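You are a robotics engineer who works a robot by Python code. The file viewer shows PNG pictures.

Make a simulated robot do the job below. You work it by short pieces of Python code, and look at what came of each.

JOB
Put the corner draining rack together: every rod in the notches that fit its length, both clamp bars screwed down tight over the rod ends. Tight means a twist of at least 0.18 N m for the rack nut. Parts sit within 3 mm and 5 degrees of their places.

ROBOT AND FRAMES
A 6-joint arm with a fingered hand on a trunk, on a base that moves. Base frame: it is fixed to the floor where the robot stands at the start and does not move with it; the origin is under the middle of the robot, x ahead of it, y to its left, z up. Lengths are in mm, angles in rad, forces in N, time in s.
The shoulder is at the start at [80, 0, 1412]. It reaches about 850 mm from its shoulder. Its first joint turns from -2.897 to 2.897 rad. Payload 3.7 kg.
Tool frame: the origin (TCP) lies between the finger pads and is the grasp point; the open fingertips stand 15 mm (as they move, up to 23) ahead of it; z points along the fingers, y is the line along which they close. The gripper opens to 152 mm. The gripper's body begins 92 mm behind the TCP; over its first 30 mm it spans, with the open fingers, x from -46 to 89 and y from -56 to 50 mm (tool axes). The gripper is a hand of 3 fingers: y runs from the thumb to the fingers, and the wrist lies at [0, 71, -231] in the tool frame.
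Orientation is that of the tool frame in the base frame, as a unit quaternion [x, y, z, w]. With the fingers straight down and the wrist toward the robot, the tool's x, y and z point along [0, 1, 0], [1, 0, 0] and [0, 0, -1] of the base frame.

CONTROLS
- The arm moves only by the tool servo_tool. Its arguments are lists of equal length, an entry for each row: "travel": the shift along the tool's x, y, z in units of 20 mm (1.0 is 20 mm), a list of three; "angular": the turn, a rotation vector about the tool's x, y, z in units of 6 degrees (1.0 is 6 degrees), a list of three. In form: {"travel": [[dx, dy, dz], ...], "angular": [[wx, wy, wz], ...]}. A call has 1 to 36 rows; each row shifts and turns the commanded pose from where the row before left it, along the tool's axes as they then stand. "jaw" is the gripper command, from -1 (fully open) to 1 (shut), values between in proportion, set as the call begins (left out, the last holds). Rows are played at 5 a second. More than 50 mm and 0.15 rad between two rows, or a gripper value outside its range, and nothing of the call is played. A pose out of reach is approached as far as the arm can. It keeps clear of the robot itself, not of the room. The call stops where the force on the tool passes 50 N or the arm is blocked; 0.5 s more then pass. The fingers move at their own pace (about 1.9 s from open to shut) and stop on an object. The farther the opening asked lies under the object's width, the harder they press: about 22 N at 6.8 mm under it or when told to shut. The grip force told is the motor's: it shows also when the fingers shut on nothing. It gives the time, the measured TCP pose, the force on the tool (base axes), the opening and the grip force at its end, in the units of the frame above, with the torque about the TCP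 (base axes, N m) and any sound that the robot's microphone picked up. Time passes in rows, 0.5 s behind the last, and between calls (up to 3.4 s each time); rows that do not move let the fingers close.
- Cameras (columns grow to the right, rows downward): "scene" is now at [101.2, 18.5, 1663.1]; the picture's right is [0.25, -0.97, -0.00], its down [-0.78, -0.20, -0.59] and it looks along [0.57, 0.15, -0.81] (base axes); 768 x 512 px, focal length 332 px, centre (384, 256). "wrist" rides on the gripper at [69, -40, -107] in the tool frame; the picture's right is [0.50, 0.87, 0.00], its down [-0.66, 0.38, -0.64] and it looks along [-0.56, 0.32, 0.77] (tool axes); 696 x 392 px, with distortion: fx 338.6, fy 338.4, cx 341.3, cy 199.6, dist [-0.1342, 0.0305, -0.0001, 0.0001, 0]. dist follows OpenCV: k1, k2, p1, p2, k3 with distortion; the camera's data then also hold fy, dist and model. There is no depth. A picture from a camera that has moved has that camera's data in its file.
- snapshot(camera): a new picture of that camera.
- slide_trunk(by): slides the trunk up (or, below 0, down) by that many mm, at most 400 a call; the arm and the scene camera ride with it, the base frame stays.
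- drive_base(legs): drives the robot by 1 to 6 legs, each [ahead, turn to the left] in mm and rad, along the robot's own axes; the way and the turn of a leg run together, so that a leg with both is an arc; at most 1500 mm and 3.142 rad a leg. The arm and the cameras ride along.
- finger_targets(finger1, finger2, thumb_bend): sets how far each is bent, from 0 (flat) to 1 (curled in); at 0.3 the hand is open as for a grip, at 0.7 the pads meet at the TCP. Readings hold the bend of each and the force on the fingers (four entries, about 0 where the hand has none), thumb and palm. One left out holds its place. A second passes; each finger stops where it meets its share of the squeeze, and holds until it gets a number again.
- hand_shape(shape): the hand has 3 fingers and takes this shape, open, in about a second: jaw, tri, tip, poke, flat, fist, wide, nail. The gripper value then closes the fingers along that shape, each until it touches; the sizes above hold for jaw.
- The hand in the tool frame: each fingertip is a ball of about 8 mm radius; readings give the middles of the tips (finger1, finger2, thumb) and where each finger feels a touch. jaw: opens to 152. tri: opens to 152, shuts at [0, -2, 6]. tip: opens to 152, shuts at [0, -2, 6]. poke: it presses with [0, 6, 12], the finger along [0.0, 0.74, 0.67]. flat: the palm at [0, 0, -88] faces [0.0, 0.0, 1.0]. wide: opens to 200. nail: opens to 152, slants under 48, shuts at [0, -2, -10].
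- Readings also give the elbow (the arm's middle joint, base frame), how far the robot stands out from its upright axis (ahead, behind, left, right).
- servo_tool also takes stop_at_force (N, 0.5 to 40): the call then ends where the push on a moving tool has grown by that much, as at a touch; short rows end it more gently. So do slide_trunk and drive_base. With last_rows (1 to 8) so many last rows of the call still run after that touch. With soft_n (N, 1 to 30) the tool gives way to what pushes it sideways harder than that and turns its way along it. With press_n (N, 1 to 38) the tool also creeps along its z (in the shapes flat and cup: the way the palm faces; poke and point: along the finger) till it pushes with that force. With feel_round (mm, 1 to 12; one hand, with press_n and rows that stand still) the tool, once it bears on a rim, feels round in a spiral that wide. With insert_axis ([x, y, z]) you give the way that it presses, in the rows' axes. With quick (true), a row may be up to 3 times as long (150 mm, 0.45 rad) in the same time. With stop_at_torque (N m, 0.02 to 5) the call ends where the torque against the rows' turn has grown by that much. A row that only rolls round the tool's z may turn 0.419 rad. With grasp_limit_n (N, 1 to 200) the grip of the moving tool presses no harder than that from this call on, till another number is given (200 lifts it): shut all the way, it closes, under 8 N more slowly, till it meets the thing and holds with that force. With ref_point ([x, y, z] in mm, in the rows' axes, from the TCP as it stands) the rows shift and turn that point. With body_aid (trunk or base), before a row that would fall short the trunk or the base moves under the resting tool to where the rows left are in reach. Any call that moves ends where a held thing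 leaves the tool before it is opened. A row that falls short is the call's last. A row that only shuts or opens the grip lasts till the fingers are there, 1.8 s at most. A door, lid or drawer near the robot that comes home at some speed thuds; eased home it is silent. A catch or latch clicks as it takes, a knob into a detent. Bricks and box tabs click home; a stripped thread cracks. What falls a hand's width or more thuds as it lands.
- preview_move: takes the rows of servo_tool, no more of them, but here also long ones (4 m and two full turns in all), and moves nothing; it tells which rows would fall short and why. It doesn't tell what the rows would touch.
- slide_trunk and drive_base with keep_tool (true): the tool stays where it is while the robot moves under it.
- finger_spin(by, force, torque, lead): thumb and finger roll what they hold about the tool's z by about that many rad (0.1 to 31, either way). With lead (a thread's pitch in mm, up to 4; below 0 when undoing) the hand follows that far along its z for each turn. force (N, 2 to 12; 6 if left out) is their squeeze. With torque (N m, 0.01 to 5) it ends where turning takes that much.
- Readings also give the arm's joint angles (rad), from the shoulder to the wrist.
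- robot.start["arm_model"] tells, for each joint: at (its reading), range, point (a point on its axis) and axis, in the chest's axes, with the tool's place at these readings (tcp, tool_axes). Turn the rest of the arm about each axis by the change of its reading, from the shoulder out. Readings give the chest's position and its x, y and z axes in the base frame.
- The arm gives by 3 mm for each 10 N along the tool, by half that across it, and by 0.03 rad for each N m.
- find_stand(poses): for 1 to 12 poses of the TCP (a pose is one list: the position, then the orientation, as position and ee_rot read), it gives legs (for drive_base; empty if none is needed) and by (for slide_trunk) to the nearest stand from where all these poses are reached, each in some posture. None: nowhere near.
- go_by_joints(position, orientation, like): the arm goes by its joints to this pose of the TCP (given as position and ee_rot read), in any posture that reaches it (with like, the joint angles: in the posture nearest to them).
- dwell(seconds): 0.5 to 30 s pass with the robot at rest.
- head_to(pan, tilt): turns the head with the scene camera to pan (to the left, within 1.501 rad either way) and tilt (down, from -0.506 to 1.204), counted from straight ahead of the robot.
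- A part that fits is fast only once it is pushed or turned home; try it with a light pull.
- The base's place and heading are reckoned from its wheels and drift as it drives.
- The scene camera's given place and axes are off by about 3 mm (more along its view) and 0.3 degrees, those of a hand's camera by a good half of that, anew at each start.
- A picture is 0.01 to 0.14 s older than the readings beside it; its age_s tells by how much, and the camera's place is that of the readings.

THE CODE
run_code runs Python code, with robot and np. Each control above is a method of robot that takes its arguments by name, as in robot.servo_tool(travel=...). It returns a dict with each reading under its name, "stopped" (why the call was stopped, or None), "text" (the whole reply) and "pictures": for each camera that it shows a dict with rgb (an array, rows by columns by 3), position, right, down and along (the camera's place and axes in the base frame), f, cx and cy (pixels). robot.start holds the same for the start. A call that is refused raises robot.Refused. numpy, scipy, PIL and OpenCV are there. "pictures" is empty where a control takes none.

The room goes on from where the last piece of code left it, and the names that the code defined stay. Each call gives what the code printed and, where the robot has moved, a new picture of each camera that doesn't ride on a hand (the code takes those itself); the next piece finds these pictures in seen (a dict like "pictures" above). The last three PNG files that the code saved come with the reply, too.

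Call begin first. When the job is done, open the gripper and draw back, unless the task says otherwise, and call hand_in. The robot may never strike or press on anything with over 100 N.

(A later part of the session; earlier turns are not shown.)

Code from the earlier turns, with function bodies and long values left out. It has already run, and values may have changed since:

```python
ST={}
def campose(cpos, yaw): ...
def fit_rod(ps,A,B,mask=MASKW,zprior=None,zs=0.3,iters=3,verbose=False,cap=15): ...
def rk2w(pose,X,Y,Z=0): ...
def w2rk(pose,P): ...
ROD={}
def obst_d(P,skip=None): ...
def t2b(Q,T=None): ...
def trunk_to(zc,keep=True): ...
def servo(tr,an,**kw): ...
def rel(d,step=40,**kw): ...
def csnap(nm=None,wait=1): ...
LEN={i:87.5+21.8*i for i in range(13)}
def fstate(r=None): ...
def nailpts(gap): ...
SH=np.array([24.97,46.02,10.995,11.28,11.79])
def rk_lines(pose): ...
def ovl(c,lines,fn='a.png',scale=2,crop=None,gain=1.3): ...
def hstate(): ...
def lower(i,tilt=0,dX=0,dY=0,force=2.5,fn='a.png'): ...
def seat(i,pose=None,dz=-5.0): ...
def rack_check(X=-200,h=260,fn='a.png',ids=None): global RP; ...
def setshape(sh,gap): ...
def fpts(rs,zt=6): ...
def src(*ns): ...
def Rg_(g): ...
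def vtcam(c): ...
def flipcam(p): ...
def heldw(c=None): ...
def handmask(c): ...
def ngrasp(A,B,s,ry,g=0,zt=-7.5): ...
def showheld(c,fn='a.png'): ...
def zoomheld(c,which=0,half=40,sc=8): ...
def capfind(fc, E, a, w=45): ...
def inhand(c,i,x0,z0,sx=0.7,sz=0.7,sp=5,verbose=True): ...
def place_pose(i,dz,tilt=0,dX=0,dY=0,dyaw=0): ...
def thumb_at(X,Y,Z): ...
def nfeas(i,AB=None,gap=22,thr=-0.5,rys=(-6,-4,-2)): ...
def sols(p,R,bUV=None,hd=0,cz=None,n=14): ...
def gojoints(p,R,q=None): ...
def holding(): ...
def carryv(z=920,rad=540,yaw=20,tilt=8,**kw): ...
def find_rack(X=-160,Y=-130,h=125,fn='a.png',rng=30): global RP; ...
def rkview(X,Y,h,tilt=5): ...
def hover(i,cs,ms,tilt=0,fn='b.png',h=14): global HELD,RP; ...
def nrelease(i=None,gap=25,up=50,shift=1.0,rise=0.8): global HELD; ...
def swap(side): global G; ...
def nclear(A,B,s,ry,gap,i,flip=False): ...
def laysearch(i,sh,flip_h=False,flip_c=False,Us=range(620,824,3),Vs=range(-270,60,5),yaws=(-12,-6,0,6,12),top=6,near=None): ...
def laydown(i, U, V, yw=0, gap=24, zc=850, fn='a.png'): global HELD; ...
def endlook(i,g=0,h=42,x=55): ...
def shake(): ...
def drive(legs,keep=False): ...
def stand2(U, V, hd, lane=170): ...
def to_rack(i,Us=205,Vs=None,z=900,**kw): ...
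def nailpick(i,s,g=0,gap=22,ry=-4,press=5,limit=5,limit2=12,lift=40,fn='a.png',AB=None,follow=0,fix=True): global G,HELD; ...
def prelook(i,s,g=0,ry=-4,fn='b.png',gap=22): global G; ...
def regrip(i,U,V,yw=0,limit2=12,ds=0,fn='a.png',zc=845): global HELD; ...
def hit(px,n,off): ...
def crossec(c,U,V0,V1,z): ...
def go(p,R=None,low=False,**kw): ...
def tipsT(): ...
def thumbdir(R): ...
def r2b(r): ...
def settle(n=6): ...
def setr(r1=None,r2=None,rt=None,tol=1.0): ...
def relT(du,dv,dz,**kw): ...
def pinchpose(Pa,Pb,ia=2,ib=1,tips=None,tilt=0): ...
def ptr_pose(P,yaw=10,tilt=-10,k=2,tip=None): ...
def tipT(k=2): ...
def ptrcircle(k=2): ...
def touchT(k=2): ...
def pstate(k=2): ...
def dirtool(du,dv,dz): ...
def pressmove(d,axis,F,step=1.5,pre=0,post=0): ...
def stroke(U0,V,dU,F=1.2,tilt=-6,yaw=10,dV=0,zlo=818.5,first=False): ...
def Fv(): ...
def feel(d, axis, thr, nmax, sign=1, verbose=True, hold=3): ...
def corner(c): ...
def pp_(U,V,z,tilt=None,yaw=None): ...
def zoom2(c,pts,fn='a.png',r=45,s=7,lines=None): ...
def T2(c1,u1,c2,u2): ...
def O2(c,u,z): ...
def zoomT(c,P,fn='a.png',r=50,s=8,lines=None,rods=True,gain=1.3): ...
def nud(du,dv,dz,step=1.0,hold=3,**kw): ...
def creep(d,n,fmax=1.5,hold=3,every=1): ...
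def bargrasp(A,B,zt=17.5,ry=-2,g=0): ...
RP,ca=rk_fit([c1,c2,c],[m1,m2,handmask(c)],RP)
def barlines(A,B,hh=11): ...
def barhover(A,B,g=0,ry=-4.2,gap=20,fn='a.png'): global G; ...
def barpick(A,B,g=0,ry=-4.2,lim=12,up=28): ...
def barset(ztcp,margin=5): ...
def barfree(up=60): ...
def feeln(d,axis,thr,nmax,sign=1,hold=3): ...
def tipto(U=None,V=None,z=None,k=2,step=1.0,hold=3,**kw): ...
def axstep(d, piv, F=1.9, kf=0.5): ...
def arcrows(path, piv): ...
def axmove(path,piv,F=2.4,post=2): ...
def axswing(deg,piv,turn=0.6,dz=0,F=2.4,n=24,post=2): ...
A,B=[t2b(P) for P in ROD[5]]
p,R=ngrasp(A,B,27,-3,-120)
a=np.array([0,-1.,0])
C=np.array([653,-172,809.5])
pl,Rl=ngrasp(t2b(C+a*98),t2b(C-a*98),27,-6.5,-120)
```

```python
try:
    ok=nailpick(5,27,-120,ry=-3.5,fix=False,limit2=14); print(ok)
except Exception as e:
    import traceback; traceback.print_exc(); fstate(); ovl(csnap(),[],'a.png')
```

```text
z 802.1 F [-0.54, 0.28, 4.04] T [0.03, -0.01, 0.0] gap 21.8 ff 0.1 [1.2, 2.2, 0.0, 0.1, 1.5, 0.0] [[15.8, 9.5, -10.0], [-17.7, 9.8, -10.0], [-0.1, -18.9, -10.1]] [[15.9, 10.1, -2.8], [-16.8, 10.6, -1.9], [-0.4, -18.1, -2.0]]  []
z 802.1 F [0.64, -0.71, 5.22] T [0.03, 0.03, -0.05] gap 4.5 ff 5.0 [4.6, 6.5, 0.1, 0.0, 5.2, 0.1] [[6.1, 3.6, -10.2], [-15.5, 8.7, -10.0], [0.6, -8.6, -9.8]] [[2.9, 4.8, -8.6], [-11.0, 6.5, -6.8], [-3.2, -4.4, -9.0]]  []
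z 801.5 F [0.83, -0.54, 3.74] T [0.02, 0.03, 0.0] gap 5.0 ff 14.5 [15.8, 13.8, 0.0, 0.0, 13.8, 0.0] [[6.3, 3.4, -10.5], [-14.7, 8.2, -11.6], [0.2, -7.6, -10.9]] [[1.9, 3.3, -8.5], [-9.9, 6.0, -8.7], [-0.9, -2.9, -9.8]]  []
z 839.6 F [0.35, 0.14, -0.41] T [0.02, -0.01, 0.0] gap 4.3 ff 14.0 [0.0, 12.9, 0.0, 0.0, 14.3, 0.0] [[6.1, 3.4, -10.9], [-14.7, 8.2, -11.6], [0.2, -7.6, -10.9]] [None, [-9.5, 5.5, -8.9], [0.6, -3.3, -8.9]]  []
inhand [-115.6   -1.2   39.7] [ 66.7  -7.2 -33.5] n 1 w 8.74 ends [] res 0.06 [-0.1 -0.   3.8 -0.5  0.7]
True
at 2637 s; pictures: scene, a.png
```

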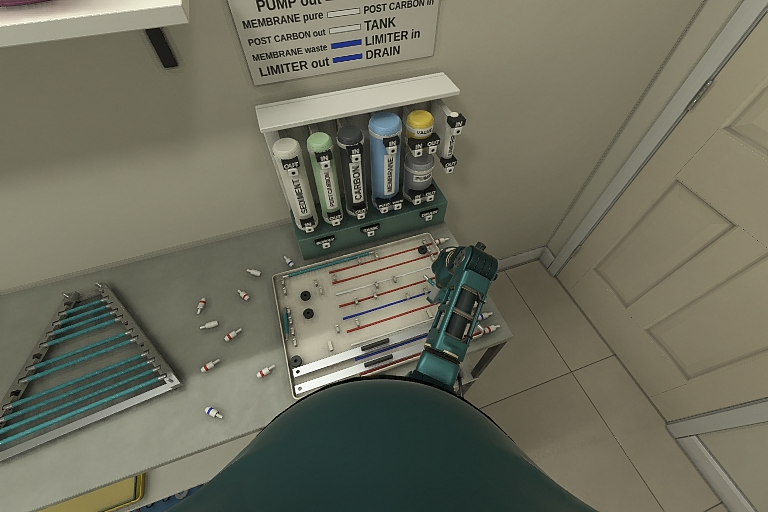

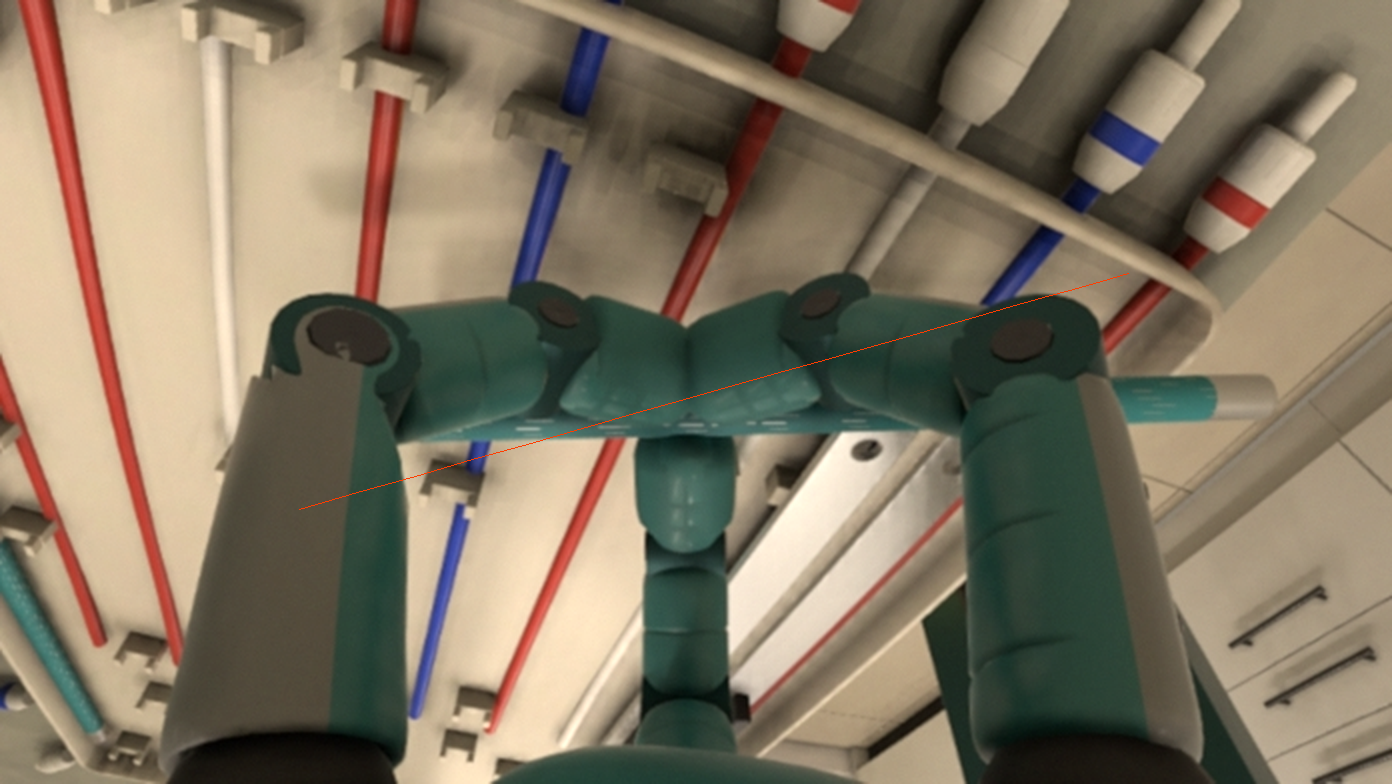

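```python
HELD=[np.array([-27+k*LEN[5]/2,-6.5,-6.8]) for k in(-1,1)]; showheld(csnap(),'b.png')
_holding=holding
def holding():
    r=ST['r']; t=np.array(r['fingertips']); return np.linalg.norm(t[:,:2],axis=1).sum()>28.5 and r['finger_force']>1.5
nud(0,0,12,step=4,hold=0)
print(laydown(5,653,-172,180))
ROD[5]=ROD[5][::-1]; print(ROD[5]); nfeas(5,thr=10)
```

```text
z 801.4 F [-0.4, 0.6, 0.1] T [0.0, -0.01, -0.01] gap 4.2 ff 13.9 [0.0, 13.6, 0.1, 0.0, 14.1, 0.0] [[6.1, 3.4, -10.9], [-14.7, 8.2, -11.6], [-1.1, -5.4, -11.2]] [None, [-9.9, 5.3, -8.1], [-0.4, -1.7, -8.6]]  []
z 803.3 F [0.19, -0.19, 0.27] T [0.0, -0.02, -0.01] gap 24.1 ff 0.1 [0.0, 0.0, 0.0, 0.1, 0.1, 0.1] [[18.2, 9.8, -10.0], [-18.3, 10.5, -9.2], [0.1, -19.9, -9.8]] None  []
rod 5 [ 650.8 -270.2  809.5] [654.9 -73.8 809.5] moved [-2.2  0.   0. ] [ 1.9 -0.   0. ] L 196.5 8 0 0 9.3
True
[array([654.88360947, -73.75286959, 809.5000001 ]), array([ 650.82106242, -270.24490188,  809.50000082])]
5 norm [(-80, 11.7, -6), (-76, 13.7, -6), (-72, 15.6, -6), (-68, 17.7, -6), (-64, 17.1, -6), (-60, 15.0, -6), (-56, 13.5, -6), (-52, 12.6, -6), (-48, 12.5, -6), (-44, 12.6, -6), (-40, 12.9, -6), (-36, 14.0, -6), (-32, 15.7, -6), (-28, 17.6, -6), (-24, 19.3, -4), (-20, 21.1, -2), (-16, 21.0, -2), (-12, 20.9, -2), (-8, 20.8, -2), (-4, 20.8, -2), (0, 20.0, -2), (4, 16.8, -2), (8, 13.8, -2), (12, 10.4, -6)]
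5 flip []
at 2652 s; pictures: scene, b.png, a.png
```

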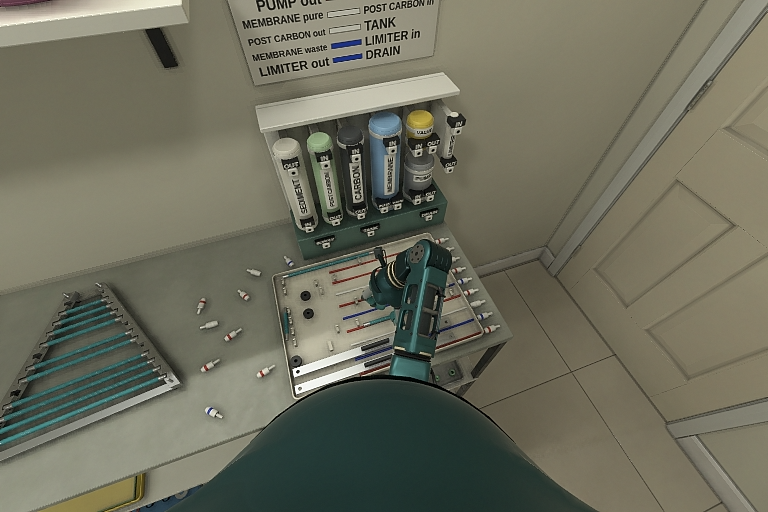

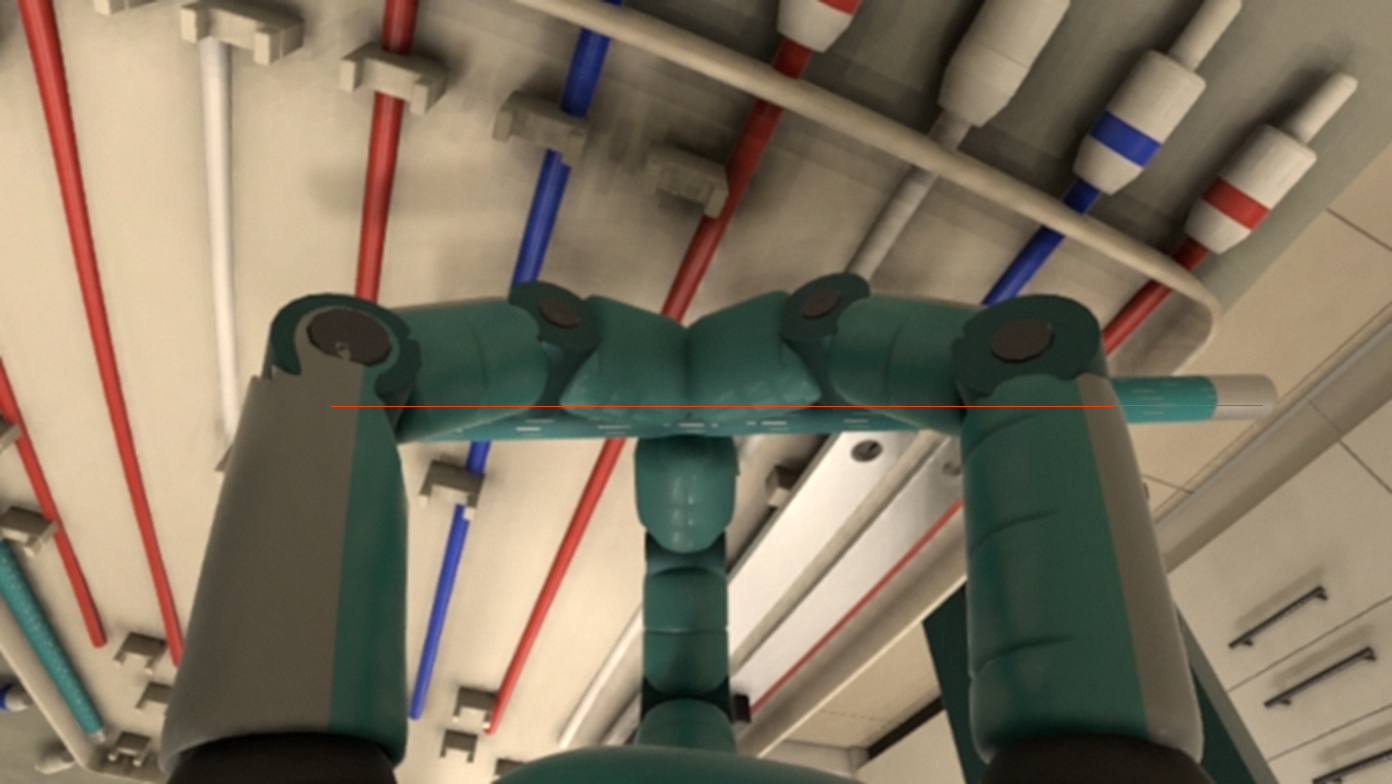

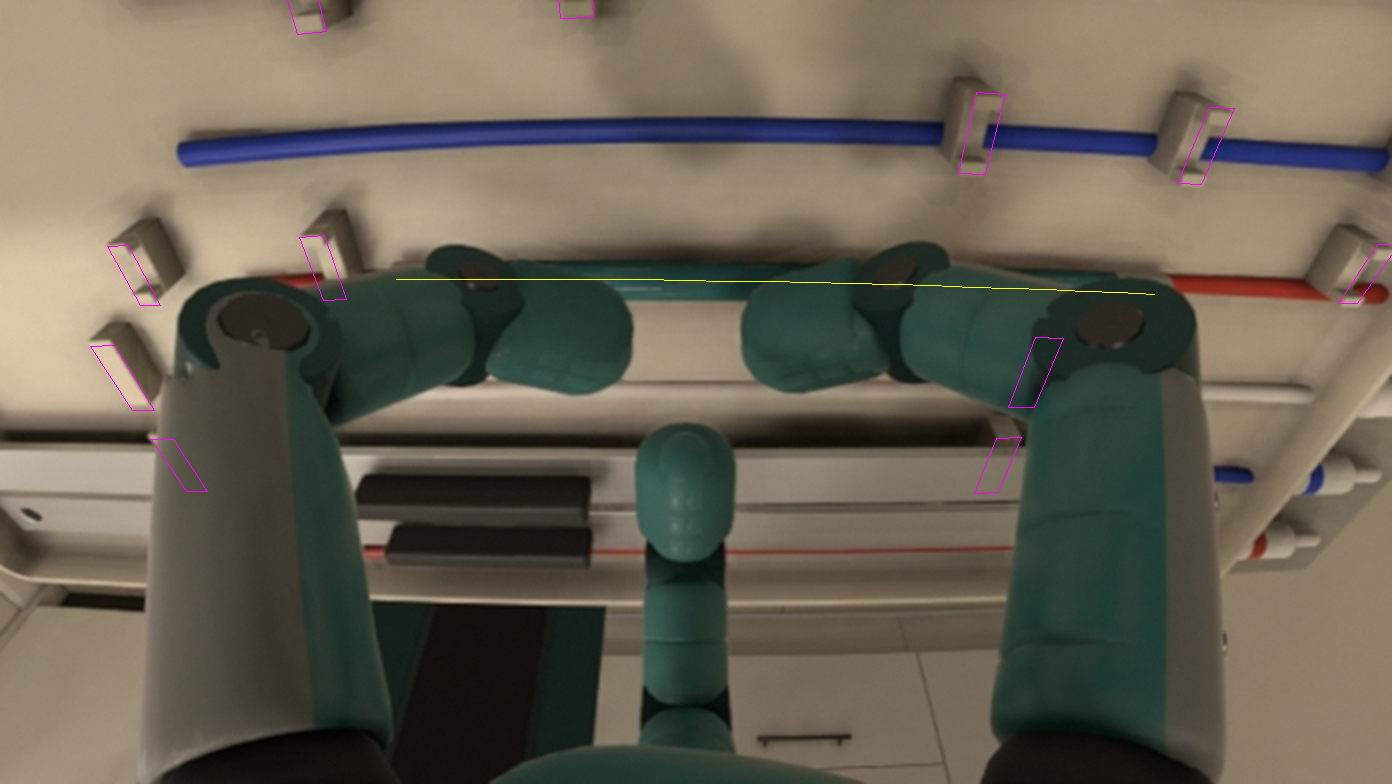

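```python
G=0; nud(0,0,15,step=8,hold=0)
A,B=[t2b(P) for P in ROD[5]]; p,R=ngrasp(A,B,0,-4,0); go(p+[0,0,75],R); trunk_to(1290)
c=endlook(5); prelook(5,-2,0,ry=-4,fn=None)
ok=nailpick(5,-2,0,ry=-4,limit2=13); print(ok)
if ok and ST['r']['finger_force']<9: regrip(5,653,-172,0,limit2=14)
```

```text
trunk None [-2.1, 25.4, 1290.5] [451.5, -116.9, 878.7]
rod 5 [653.7 -74.7 809.5] [ 651.5 -271.   809.5] moved [-1.2 -1.   0. ] [ 0.7 -0.7  0. ] L 196.3 31 1 1 9.3
close fix 2 [0. 0. 0. 0.]
side fix [ 0.56 -0.49] 26
z 801.9 F [-0.38, 0.15, 3.93] T [0.03, 0.03, 0.0] gap 21.9 ff 0.1 [1.3, 2.2, 0.0, 0.0, 1.5, 0.1] [[17.4, 10.9, -9.8], [-16.9, 10.3, -10.7], [0.1, -18.9, -10.3]] [[17.0, 9.6, -1.8], [-16.8, 9.7, -2.7], [0.4, -18.9, -1.4]]  []
z 801.7 F [-0.86, 0.09, 5.11] T [0.03, -0.03, -0.02] gap 9.4 ff 5.4 [7.2, 6.8, 0.0, 0.0, 6.8, 0.1] [[7.0, 3.9, -10.0], [-8.3, 3.7, -9.4], [0.1, -17.0, -9.7]] [[3.9, 1.0, -6.5], [-3.9, 2.4, -6.5], [0.1, -12.5, -8.2]]  []
z 801.7 F [-0.85, 0.2, 3.84] T [0.0, -0.01, -0.03] gap 8.3 ff 8.6 [10.9, 10.4, 0.0, 0.0, 12.3, 0.1] [[6.4, 3.3, -11.8], [-7.8, 4.2, -11.4], [0.1, -17.0, -9.7]] [[4.4, -1.2, -7.9], [-3.7, -0.5, -7.5], [-0.5, -12.2, -8.4]]  []
z 841.0 F [0.28, -0.03, -0.25] T [0.01, 0.02, -0.04] gap 7.6 ff 7.9 [9.4, 9.1, 0.0, 0.0, 10.4, 0.1] [[6.9, 4.1, -10.2], [-7.3, 4.0, -10.2], [0.1, -17.0, -9.7]] [[4.0, -1.4, -7.1], [-4.2, -0.7, -6.8], [1.1, -11.5, -8.0]]  []
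inhand [-96.6  -6.4  -6.8] [99.9 -7.3 -6.8] n 37 w 9.27 ends [-1] res 0.07 [-0.   0.   0.   0.1  0.1 -0. ]
True
z 801.4 F [-0.35, 0.33, 4.87] T [-0.01, -0.02, 0.02] gap 21.8 ff 0.1 [1.3, 1.5, 0.0, 0.0, 2.2, 0.0] [[16.0, 8.2, -10.3], [-16.4, 10.1, -10.7], [0.1, -19.1, -9.5]] [[15.5, 9.4, -2.7], [-17.3, 9.3, -1.8], [-0.1, -17.7, -1.6]]  []
z 803.0 F [-1.06, 0.13, 4.97] T [0.01, -0.03, -0.01] gap 8.8 ff 5.0 [6.4, 6.8, 0.0, 0.0, 6.3, 0.1] [[8.3, 4.0, -10.3], [-6.9, 3.5, -10.3], [0.0, -17.1, -9.9]] [[3.6, 1.6, -6.0], [-3.9, 2.0, -5.7], [-0.2, -11.3, -8.5]]  []
z 802.9 F [-0.37, 0.11, 4.18] T [-0.01, -0.01, 0.0] gap 8.9 ff 4.3 [6.8, 7.2, 0.0, 0.1, 6.6, 0.1] [[8.3, 4.0, -10.3], [-6.9, 3.5, -10.3], [0.0, -17.1, -9.9]] [[3.4, 2.0, -6.3], [-3.6, 1.9, -5.7], [-0.4, -12.4, -7.4]]  []
z 841.1 F [0.22, -0.18, -0.1] T [0.0, -0.01, 0.0] gap 8.6 ff 5.2 [5.4, 6.2, 0.1, 0.0, 4.9, 0.0] [[8.3, 4.0, -10.3], [-6.9, 3.5, -10.3], [0.0, -17.1, -9.9]] [[3.5, 1.8, -5.2], [-2.2, 1.3, -5.3], [0.5, -12.4, -8.0]]  []
inhand [-96.6  -6.9  -6.2] [99.9 -6.6 -7.4] n 37 w 9.21 ends [-1] res 0.12 [-0.   0.   0.1  0.1 -0.  -0. ]
at 2689 s; pictures: scene, a.png
```

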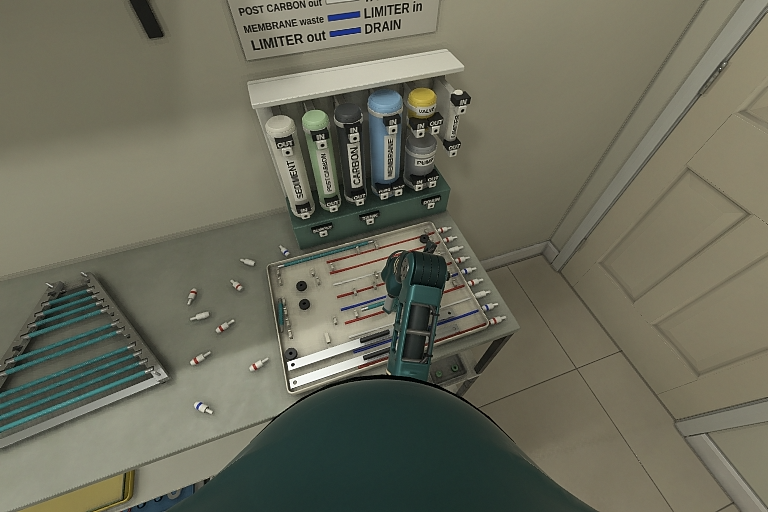

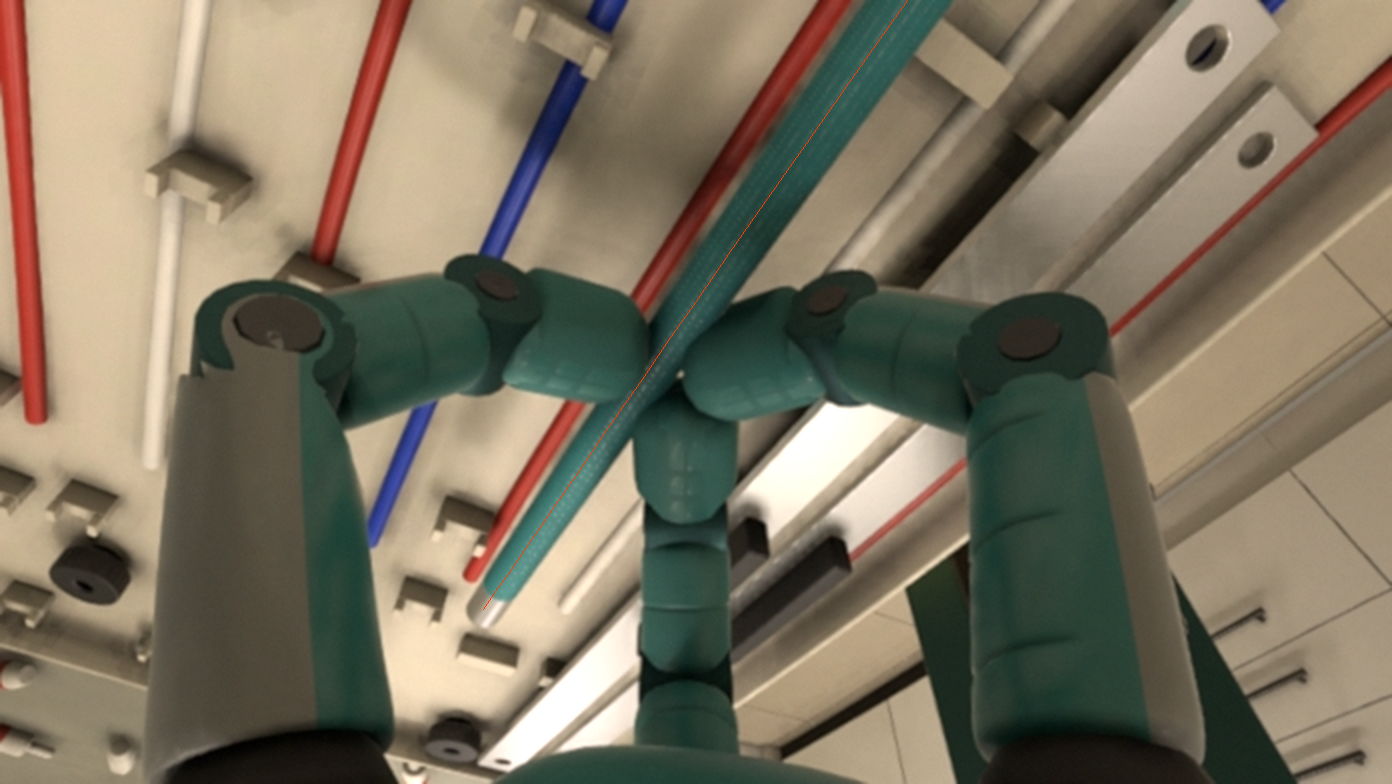

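```python
for k in range(3):
    regrip(5,653,-172,0,limit2=12)
    if ST['r']['finger_force']>7.5: break
shake()
```

```text
z 802.3 F [0.41, -0.08, 4.68] T [-0.03, -0.02, 0.01] gap 21.5 ff 0.0 [1.6, 1.6, 0.1, 0.0, 1.3, 0.1] [[16.0, 8.6, -9.6], [-16.2, 8.2, -8.9], [-0.1, -17.9, -9.8]] [[16.0, 10.2, -2.4], [-16.2, 8.8, -2.1], [0.1, -18.9, -1.8]]  []
z 802.6 F [-0.93, -0.09, 5.08] T [0.02, -0.01, 0.0] gap 8.3 ff 4.9 [6.9, 7.6, 0.1, 0.0, 7.0, 0.1] [[7.9, 4.5, -9.9], [-8.0, 3.6, -9.7], [-0.1, -17.8, -9.9]] [[3.4, 1.4, -5.7], [-3.9, 1.5, -5.3], [0.0, -12.0, -6.5]]  []
z 802.4 F [-0.76, 0.07, 3.93] T [0.02, -0.02, -0.01] gap 8.0 ff 10.0 [12.1, 11.6, 0.0, 0.1, 14.9, 0.1] [[7.1, 4.3, -11.3], [-6.7, 2.6, -11.1], [-0.1, -17.8, -9.9]] [[3.4, -0.7, -7.6], [-4.4, -1.1, -8.1], [0.1, -12.4, -7.9]]  []
z 840.7 F [-0.24, 0.17, -0.53] T [-0.02, 0.01, -0.03] gap 7.3 ff 11.9 [12.1, 11.5, 0.1, 0.0, 13.3, 0.1] [[7.1, 4.3, -11.3], [-5.5, 3.4, -10.3], [-0.1, -17.8, -9.9]] [[3.9, -1.0, -6.6], [-4.0, -0.7, -6.6], [0.4, -11.9, -8.0]]  []
inhand [-96.6  -6.5  -5.7] [99.9 -6.9 -8. ] n 37 w 9.21 ends [-1] res 0.11 [-0.   0.   0.1  0.1  0.  -0. ]
z 840.5 F [0.24, -0.18, -0.66] T [0.0, -0.01, 0.0] gap 7.3 ff 12.3 [12.3, 11.6, 0.1, 0.0, 13.4, 0.1] [[5.6, 4.0, -10.3], [-5.5, 3.4, -10.3], [-0.1, -17.8, -9.9]] [[4.1, -0.6, -7.0], [-2.8, -0.9, -6.8], [-0.3, -12.0, -7.9]]  []
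at 2706 s; pictures: scene, a.png
```

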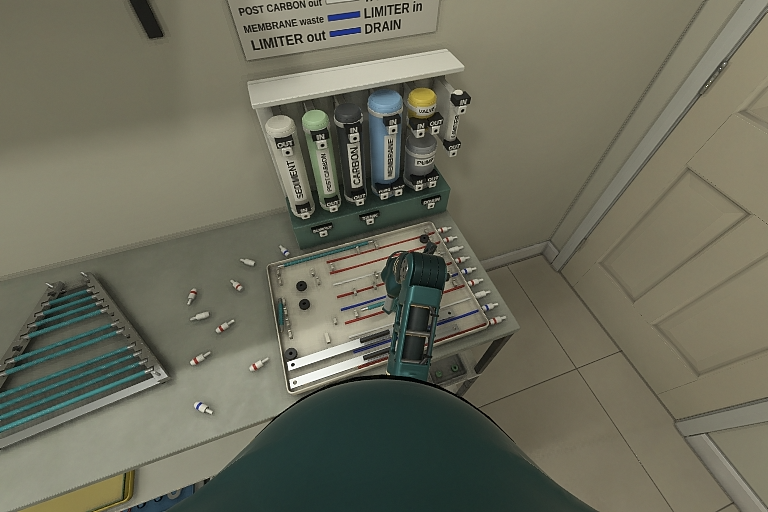

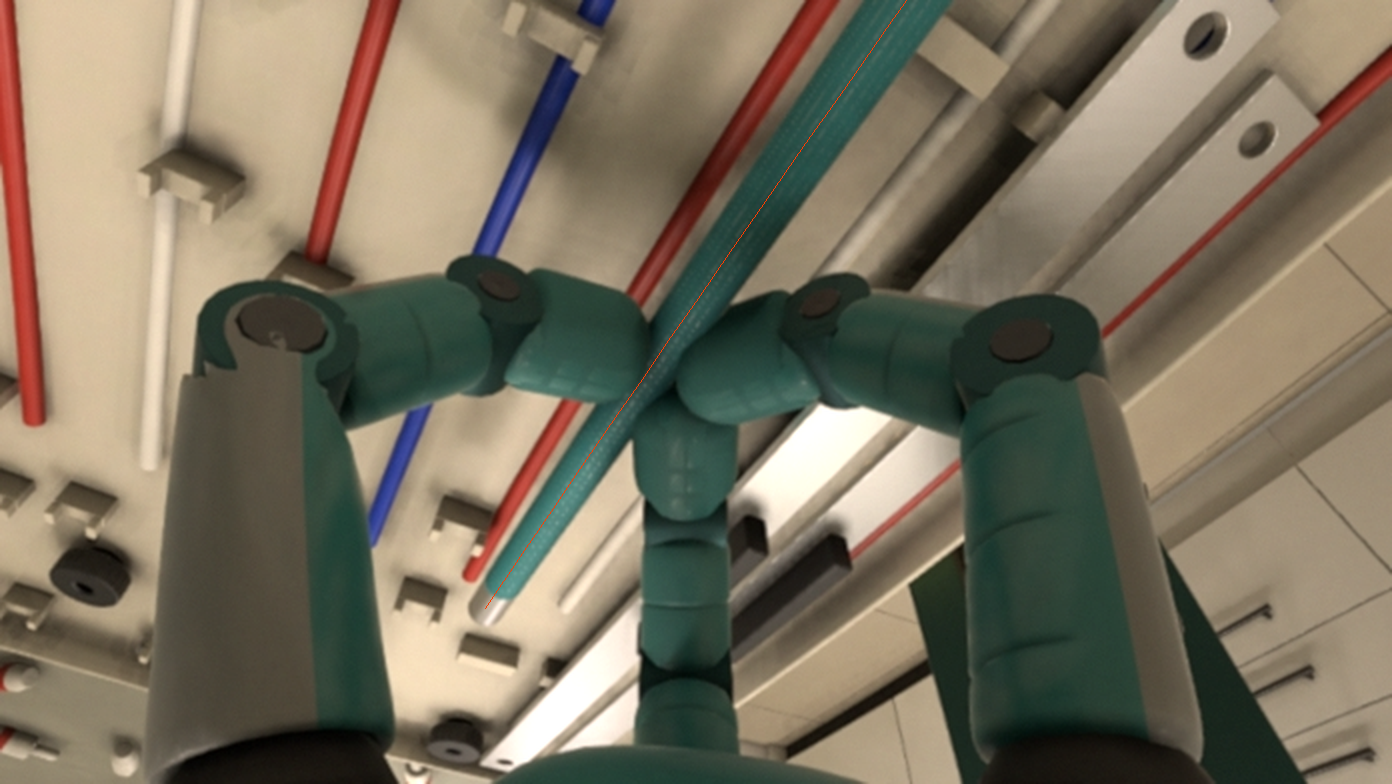

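```python
rel([0,0,30],step=8); ROD.pop(5)
c1,m1=to_rack(5,205,720,X=-150,fn=None)
c2,m2=rkview(-130,-65,85,5)
c=hover(5,[c1,c2],[m1,m2],0)
```

```text
stand [211. 720.] -0.171 hand [520. 606. 899.]
z 899.0 F [0.3, -0.6, 0.1] T [-0.02, -0.02, 0.02] gap 7.5 ff 12.4 [12.9, 12.4, 0.0, 0.1, 14.0, 0.0] [[5.6, 4.0, -10.3], [-5.5, 3.4, -10.3], [-0.1, -17.8, -9.9]] [[3.7, -1.0, -7.0], [-2.9, -0.9, -6.9], [-0.1, -11.5, -8.1]]  []
rack [652.8291, 672.9722, 0.2226, 827.1908] d [0.054, 0.372, 0.003, 0.021] [25] res 0.07
score 5.9
inhand [-96.6  -6.6  -4.7] [99.9 -7.5 -9. ] n 37 w 9.52 ends [-1] res 0.19 [-0.   0.   0.1  0.1  0.1 -0. ]
z 865.6 F [0.07, 0.4, -0.55] T [-0.02, -0.06, 0.01] gap 7.5 ff 11.9 [13.0, 12.3, 0.1, 0.0, 13.8, 0.1] [[5.6, 4.0, -10.3], [-5.5, 3.4, -10.3], [-0.1, -17.8, -9.9]] [[2.9, -0.9, -7.1], [-2.9, -1.0, -6.3], [0.5, -12.0, -8.3]]  []
inhand [-96.6  -6.5  -4.7] [99.9 -7.8 -9. ] n 13 w 9.22 ends [-1] res 0.11 [-0.   0.   0.1  0.   0.1 -0. ]
z 833.7 F [0.03, -0.11, -0.66] T [0.03, 0.01, -0.01] gap 7.5 ff 12.1 [13.0, 12.4, 0.1, 0.1, 13.8, 0.1] [[5.6, 4.0, -10.3], [-5.5, 3.4, -10.3], [-0.1, -17.8, -9.9]] [[3.1, -0.5, -7.2], [-2.4, -0.7, -7.2], [-0.4, -11.4, -8.0]]  []
inhand [-96.6  -6.7  -4.6] [99.9 -7.6 -9.1] n 37 w 9.67 ends [-1] res 0.26 [-0.   0.   0.1 -0.   0.1 -0. ]
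rack [653.8218, 673.0532, 0.2215, 827.339] d [0.993, 0.081, -0.001, 0.148] [25, 14, 2, 1] res 0.08
[[-125.8, 98.0, 12.8], [-126.5, -98.5, 13.2]] F [0.03, -0.11, -0.66] T [0.03, 0.01, -0.01] ff 12.1   []
at 2755 s; pictures: scene, b.png
```

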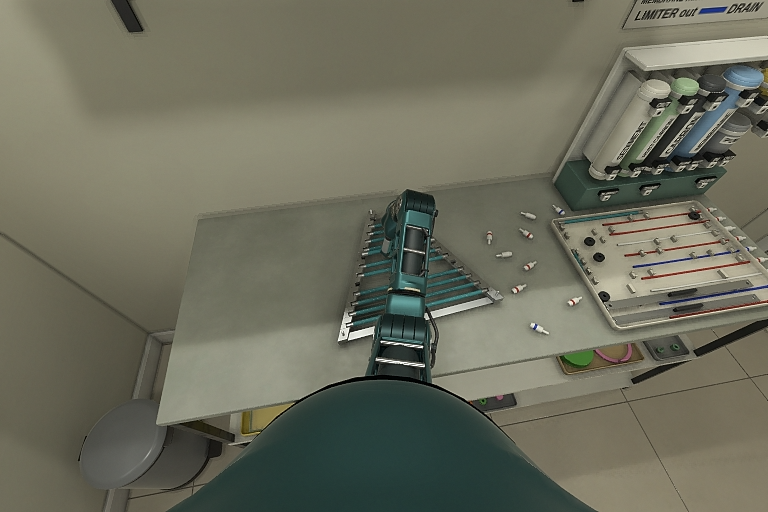

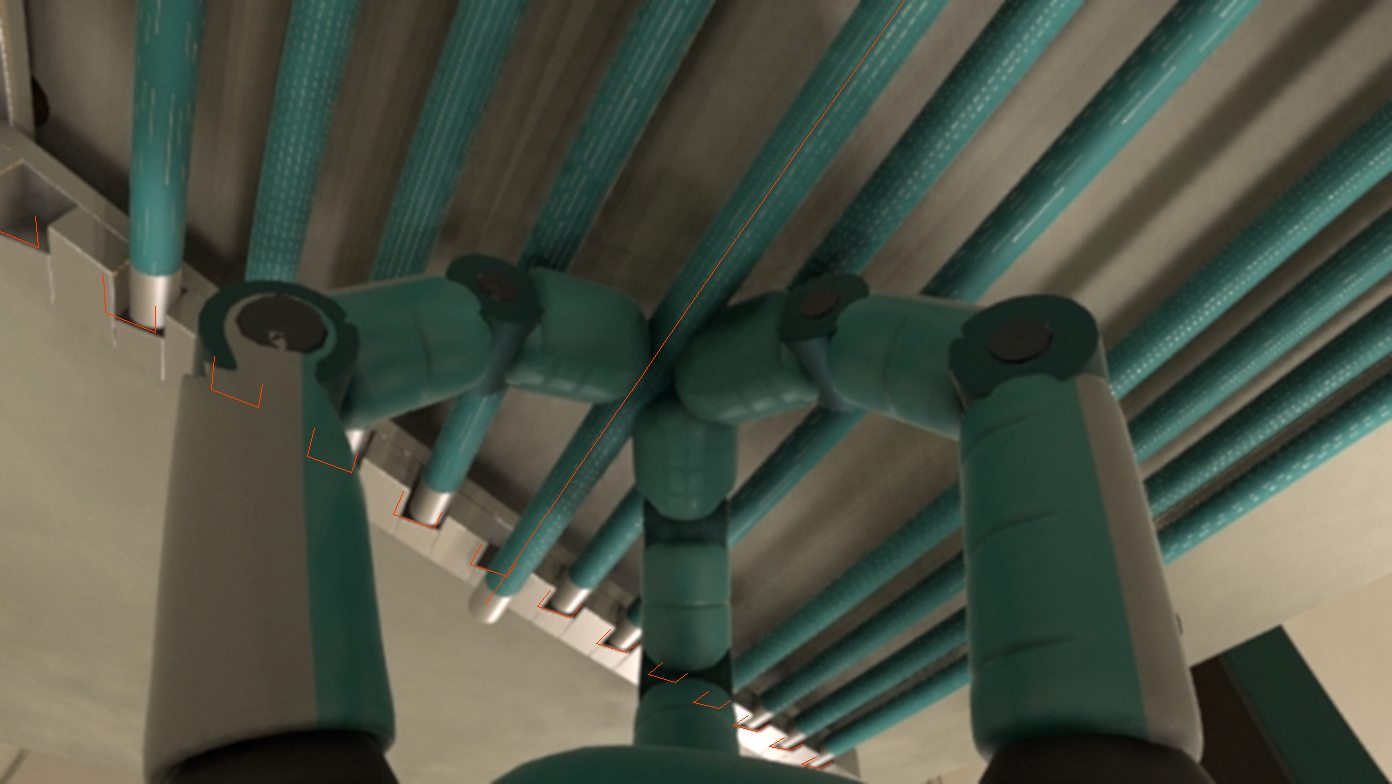

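```python
def nbfix(c,ids):
    m=handmask(c); out=[]
    for j in ids:
        A,B=seat(j,dz=-4.5); f=fit_rod([c],A,B,m,zprior=RP[3]-4.5)
        if f is None: continue
        a,b=w2rk(RP,f['A']),w2rk(RP,f['B']); out.append(((a[0]+b[0])/2+j*SH[0],np.degrees((b[0]-a[0])/(a[1]-b[1])))); print(j,a.round(1),b.round(1),f['n'],np.round(out[-1],2))
    return np.array(out)
o=nbfix(c,[2,3,4,6,7,9])
```

```text
2 [-51.8  65.6  -4.5] [-51.9 -65.6  -4.5] 19 [-1.94 -0.04]
3 [-76.   76.4  -4.5] [-76.6 -76.5  -4.5] 17 [-1.4  -0.25]
4 [-101.5   87.4   -4.5] [-101.8  -87.4   -4.5] 16 [-1.78 -0.07]
7 [-176.7  120.1   -4.5] [-176.2 -120.    -4.5] 10 [-1.62  0.12]
9 [-226.   141.9   -4.5] [-225.7 -141.8   -4.5] 17 [-1.11  0.05]
at 2755 s; pictures: none, as the robot has not moved
```

```python
z=lower(5,-1,dX=-1.2,force=1.6,fn=None); print(z); fstate()
c=csnap(wait=0); HELD=inhand(c,5,ST['x0'],ST['z0'],sp=10); hstate(); o=nbfix(c,[2,3,4,6,7,9])
zoom2(c,[heldw(c)[0],heldw(c)[1]+(heldw(c)[0]-heldw(c)[1])*0.25],lines=rk_lines(RP))
```

```text
[[-126.5, 96.4, 3.1], [-125.4, -100.1, 3.3]] F [-0.03, 0.06, 0.38] T [-0.04, -0.01, -0.01] ff 12.0   []
2.7610472437930866
z 823.5 F [-0.03, 0.06, 0.38] T [-0.04, -0.01, -0.01] gap 7.5 ff 12.0 [13.6, 12.4, 0.1, 0.0, 14.2, 0.0] [[5.6, 4.0, -10.3], [-5.5, 3.4, -10.3], [-0.1, -17.8, -9.9]] [[2.9, -0.8, -6.9], [-3.0, -1.6, -7.6], [-0.5, -12.2, -8.2]]  []
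inhand [-96.6  -6.4  -4.7] [99.9 -7.7 -8.9] n 36 w 9.72 ends [-1] res 0.12 [-0.   0.   0.1 -0.   0.1 -0. ]
[[-126.9, 96.6, 2.9], [-125.5, -99.9, 2.6]] F [-0.03, 0.06, 0.38] T [-0.04, -0.01, -0.01] ff 12.0   []
2 [-50.8  65.6  -4.5] [-51.1 -65.6  -4.5] 17 [-1.   -0.15]
3 [-75.1  76.4  -4.5] [-76.2 -76.4  -4.5] 16 [-0.73 -0.4 ]
4 [-101.1   87.3   -4.5] [-101.5  -87.3   -4.5] 15 [-1.43 -0.11]
6 [-152.   109.9   -4.5] [-151.6 -109.1   -4.5] 10 [-1.97  0.12]
7 [-177.   120.1   -4.5] [-176.8 -120.1   -4.5] 9 [-2.11  0.06]
9 [-226.6  141.9   -4.5] [-227.2 -141.9   -4.5] 16 [-2.2  -0.13]
at 2759 s; pictures: scene, a.png
```

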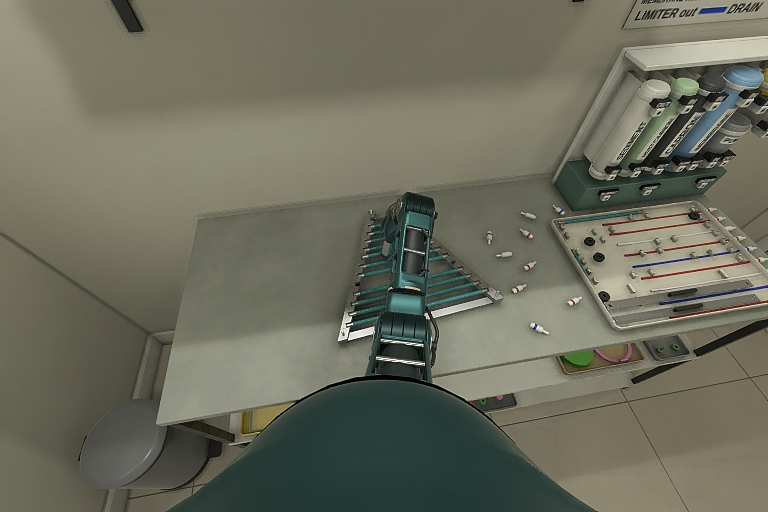

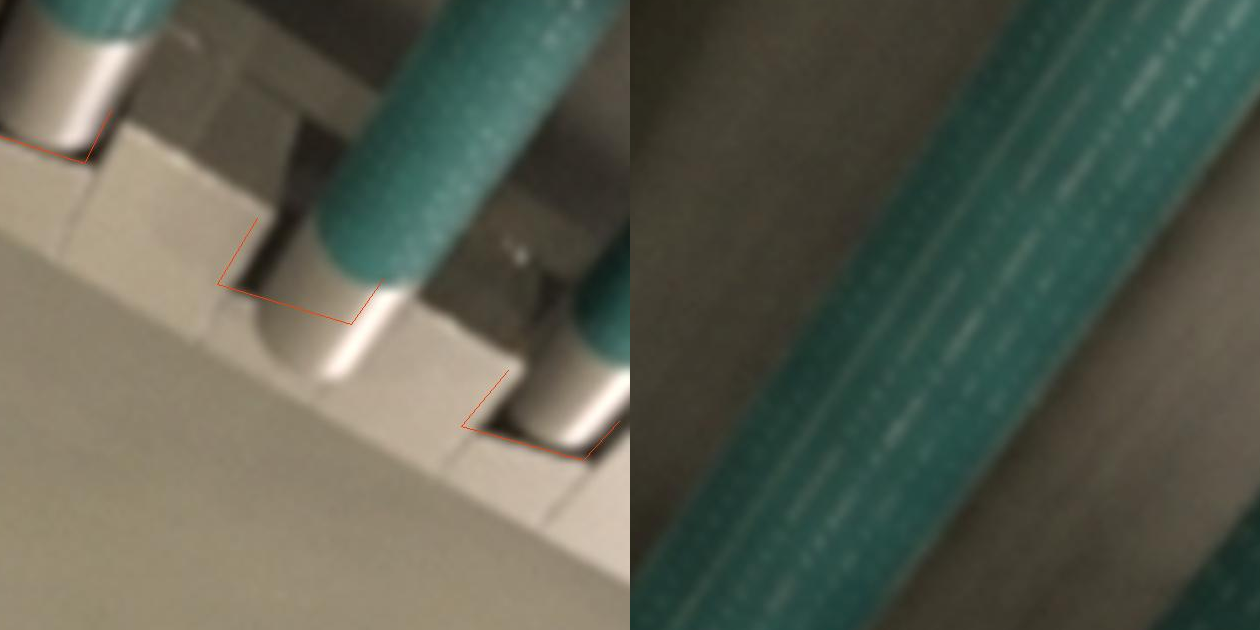

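```python
def rnud(dX,dY,dz,step=1.0,hold=3,**kw):
    d=rk2w(RP,dX,dY,dz)-rk2w(RP,0,0,0); n=max(1,int(np.ceil(np.linalg.norm(d)/step))); tr=[(ST['R'].T@d/n/20).tolist()]*n+[[0,0,0]]*hold
    for i in range(0,len(tr),36):
        r=servo(tr[i:i+36],[[0,0,0]]*len(tr[i:i+36]),**kw)
        if r['stopped'] or 'stopped in' in r['text']: break
    return r
rnud(0,0,1.5,hold=0); rnud(0,2.2,0,hold=3); hstate()
for k in range(10):
    rnud(0,0,-0.6,hold=3); hstate()
    if Fv()[2]>0.6: break
fstate(); c=csnap(wait=0); HELD=inhand(c,5,ST['x0'],ST['z0'],sp=10); hstate()
zoom2(c,[heldw(c)[0]],lines=rk_lines(RP))
```

```text
[[-126.5, 99.4, 3.1], [-125.1, -97.1, 2.8]] F [-0.22, -0.41, -0.42] T [0.01, 0.01, 0.0] ff 12.3   []
[[-126.6, 99.5, 1.8], [-125.2, -97.0, 1.4]] F [0.39, -0.13, 0.07] T [-0.04, 0.02, 0.02] ff 11.9   []
[[-126.5, 99.5, 0.9], [-125.2, -97.0, 0.7]] F [0.15, -1.74, 0.11] T [0.03, 0.02, -0.04] ff 12.0   []
[[-126.6, 99.6, 0.7], [-125.2, -96.9, 0.5]] F [0.34, -2.71, 1.59] T [-0.01, -0.03, 0.0] ff 12.0   []
z 821.4 F [0.34, -2.71, 1.59] T [-0.01, -0.03, 0.0] gap 7.5 ff 12.0 [13.3, 14.2, 0.0, 0.0, 14.6, 0.0] [[5.6, 4.0, -10.3], [-5.5, 3.4, -10.3], [-0.1, -17.8, -9.9]] [[3.3, -1.0, -6.7], [-3.6, -1.1, -7.5], [0.1, -13.5, -8.0]]  []
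inhand [-96.6  -5.7  -5.4] [99.9 -8.4 -8.2] n 36 w 9.74 ends [-1] res 0.16 [-0.   0.   0.1 -0.   0.3 -0. ]
[[-127.3, 99.5, 1.9], [-124.6, -96.9, 0.1]] F [0.34, -2.71, 1.59] T [-0.01, -0.03, 0.0] ff 12.0   []
at 2764 s; pictures: scene, a.png
```

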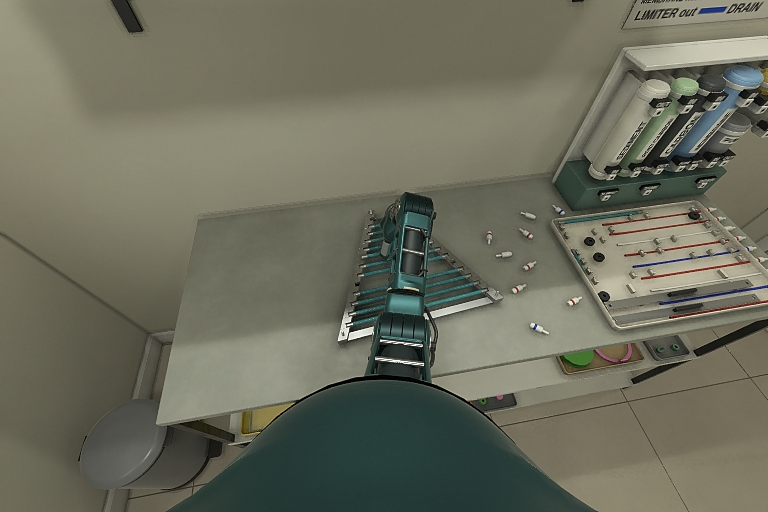

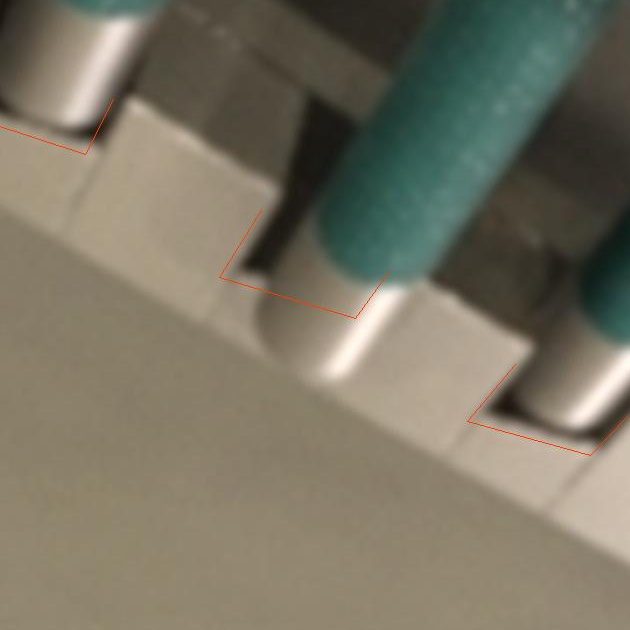

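```python
rnud(0.3,-1.0,0.3,hold=3); hstate()
ok=nrelease(5,gap=20,up=70,rise=1.2,shift=0.3); print(ok); assert ok
rel([0,0,110]); ca=rack_check(-160,245,ids=[1,2,3,4,5,6,7,9],fn='b.png')
```

```text
[[-127.2, 98.9, 2.2], [-124.4, -97.6, 0.5]] F [-0.24, -0.82, 0.72] T [0.01, 0.01, 0.01] ff 12.0   []
z 824.7 F [0.95, 0.52, 0.99] T [-0.02, 0.01, 0.01] gap 20.8 ff 0.0 [1.3, 0.0, 0.0, 0.1, 0.0, 0.0] [[16.2, 9.5, -9.9], [-15.8, 9.0, -10.2], [-0.4, -19.1, -10.0]] [[16.1, 14.6, -3.3], None, None]  []
z 826.3 F [0.2, -0.05, 0.36] T [0.0, 0.01, 0.01] gap 20.8 ff 0.1 [0.0, 0.0, 0.0, 0.0, 0.0, 0.0] [[17.3, 9.5, -9.8], [-15.8, 9.0, -10.2], [-0.4, -19.1, -10.0]] None  []
True
rack [653.2401, 672.8981, 0.2238, 826.8569] d [-0.582, -0.155, 0.002, -0.482] [22] res 0.07
1 want X -25.0 [-25.6  55.3  -5. ] [-25.2 -53.8  -5. ] 1 1 L 109.2 w 10.17
2 want X -49.9 [-49.9  65.3  -5. ] [-50.1 -66.   -5. ] 1 1 L 131.4 w 10.65
3 want X -74.9 [-74.1  77.8  -5. ] [-75.  -75.3  -5. ] 1 1 L 153.2 w 10.72
4 want X -99.9 [-100.1   88.8   -5. ] [-100.4  -86.3   -5. ] 1 1 L 175.1 w 10.66
5 want X -124.8 [-123.9   99.7   -5. ] [-125.3  -97.6   -5. ] 1 1 L 197.3 w 10.71
6 want X -149.8 [-150.3  109.9   -5. ] [-150.5 -109.5   -5. ] 1 1 L 219.3 w 10.68
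7 want X -174.8 [-175.5  121.3   -5. ] [-175.6 -120.2   -5. ] 1 1 L 241.6 w 10.18
9 want X -224.7 [-225.4  143.2   -5. ] [-226.1 -142.5   -5. ] 1 1 L 285.7 w 10.74
at 2777 s; pictures: scene, b.png
```

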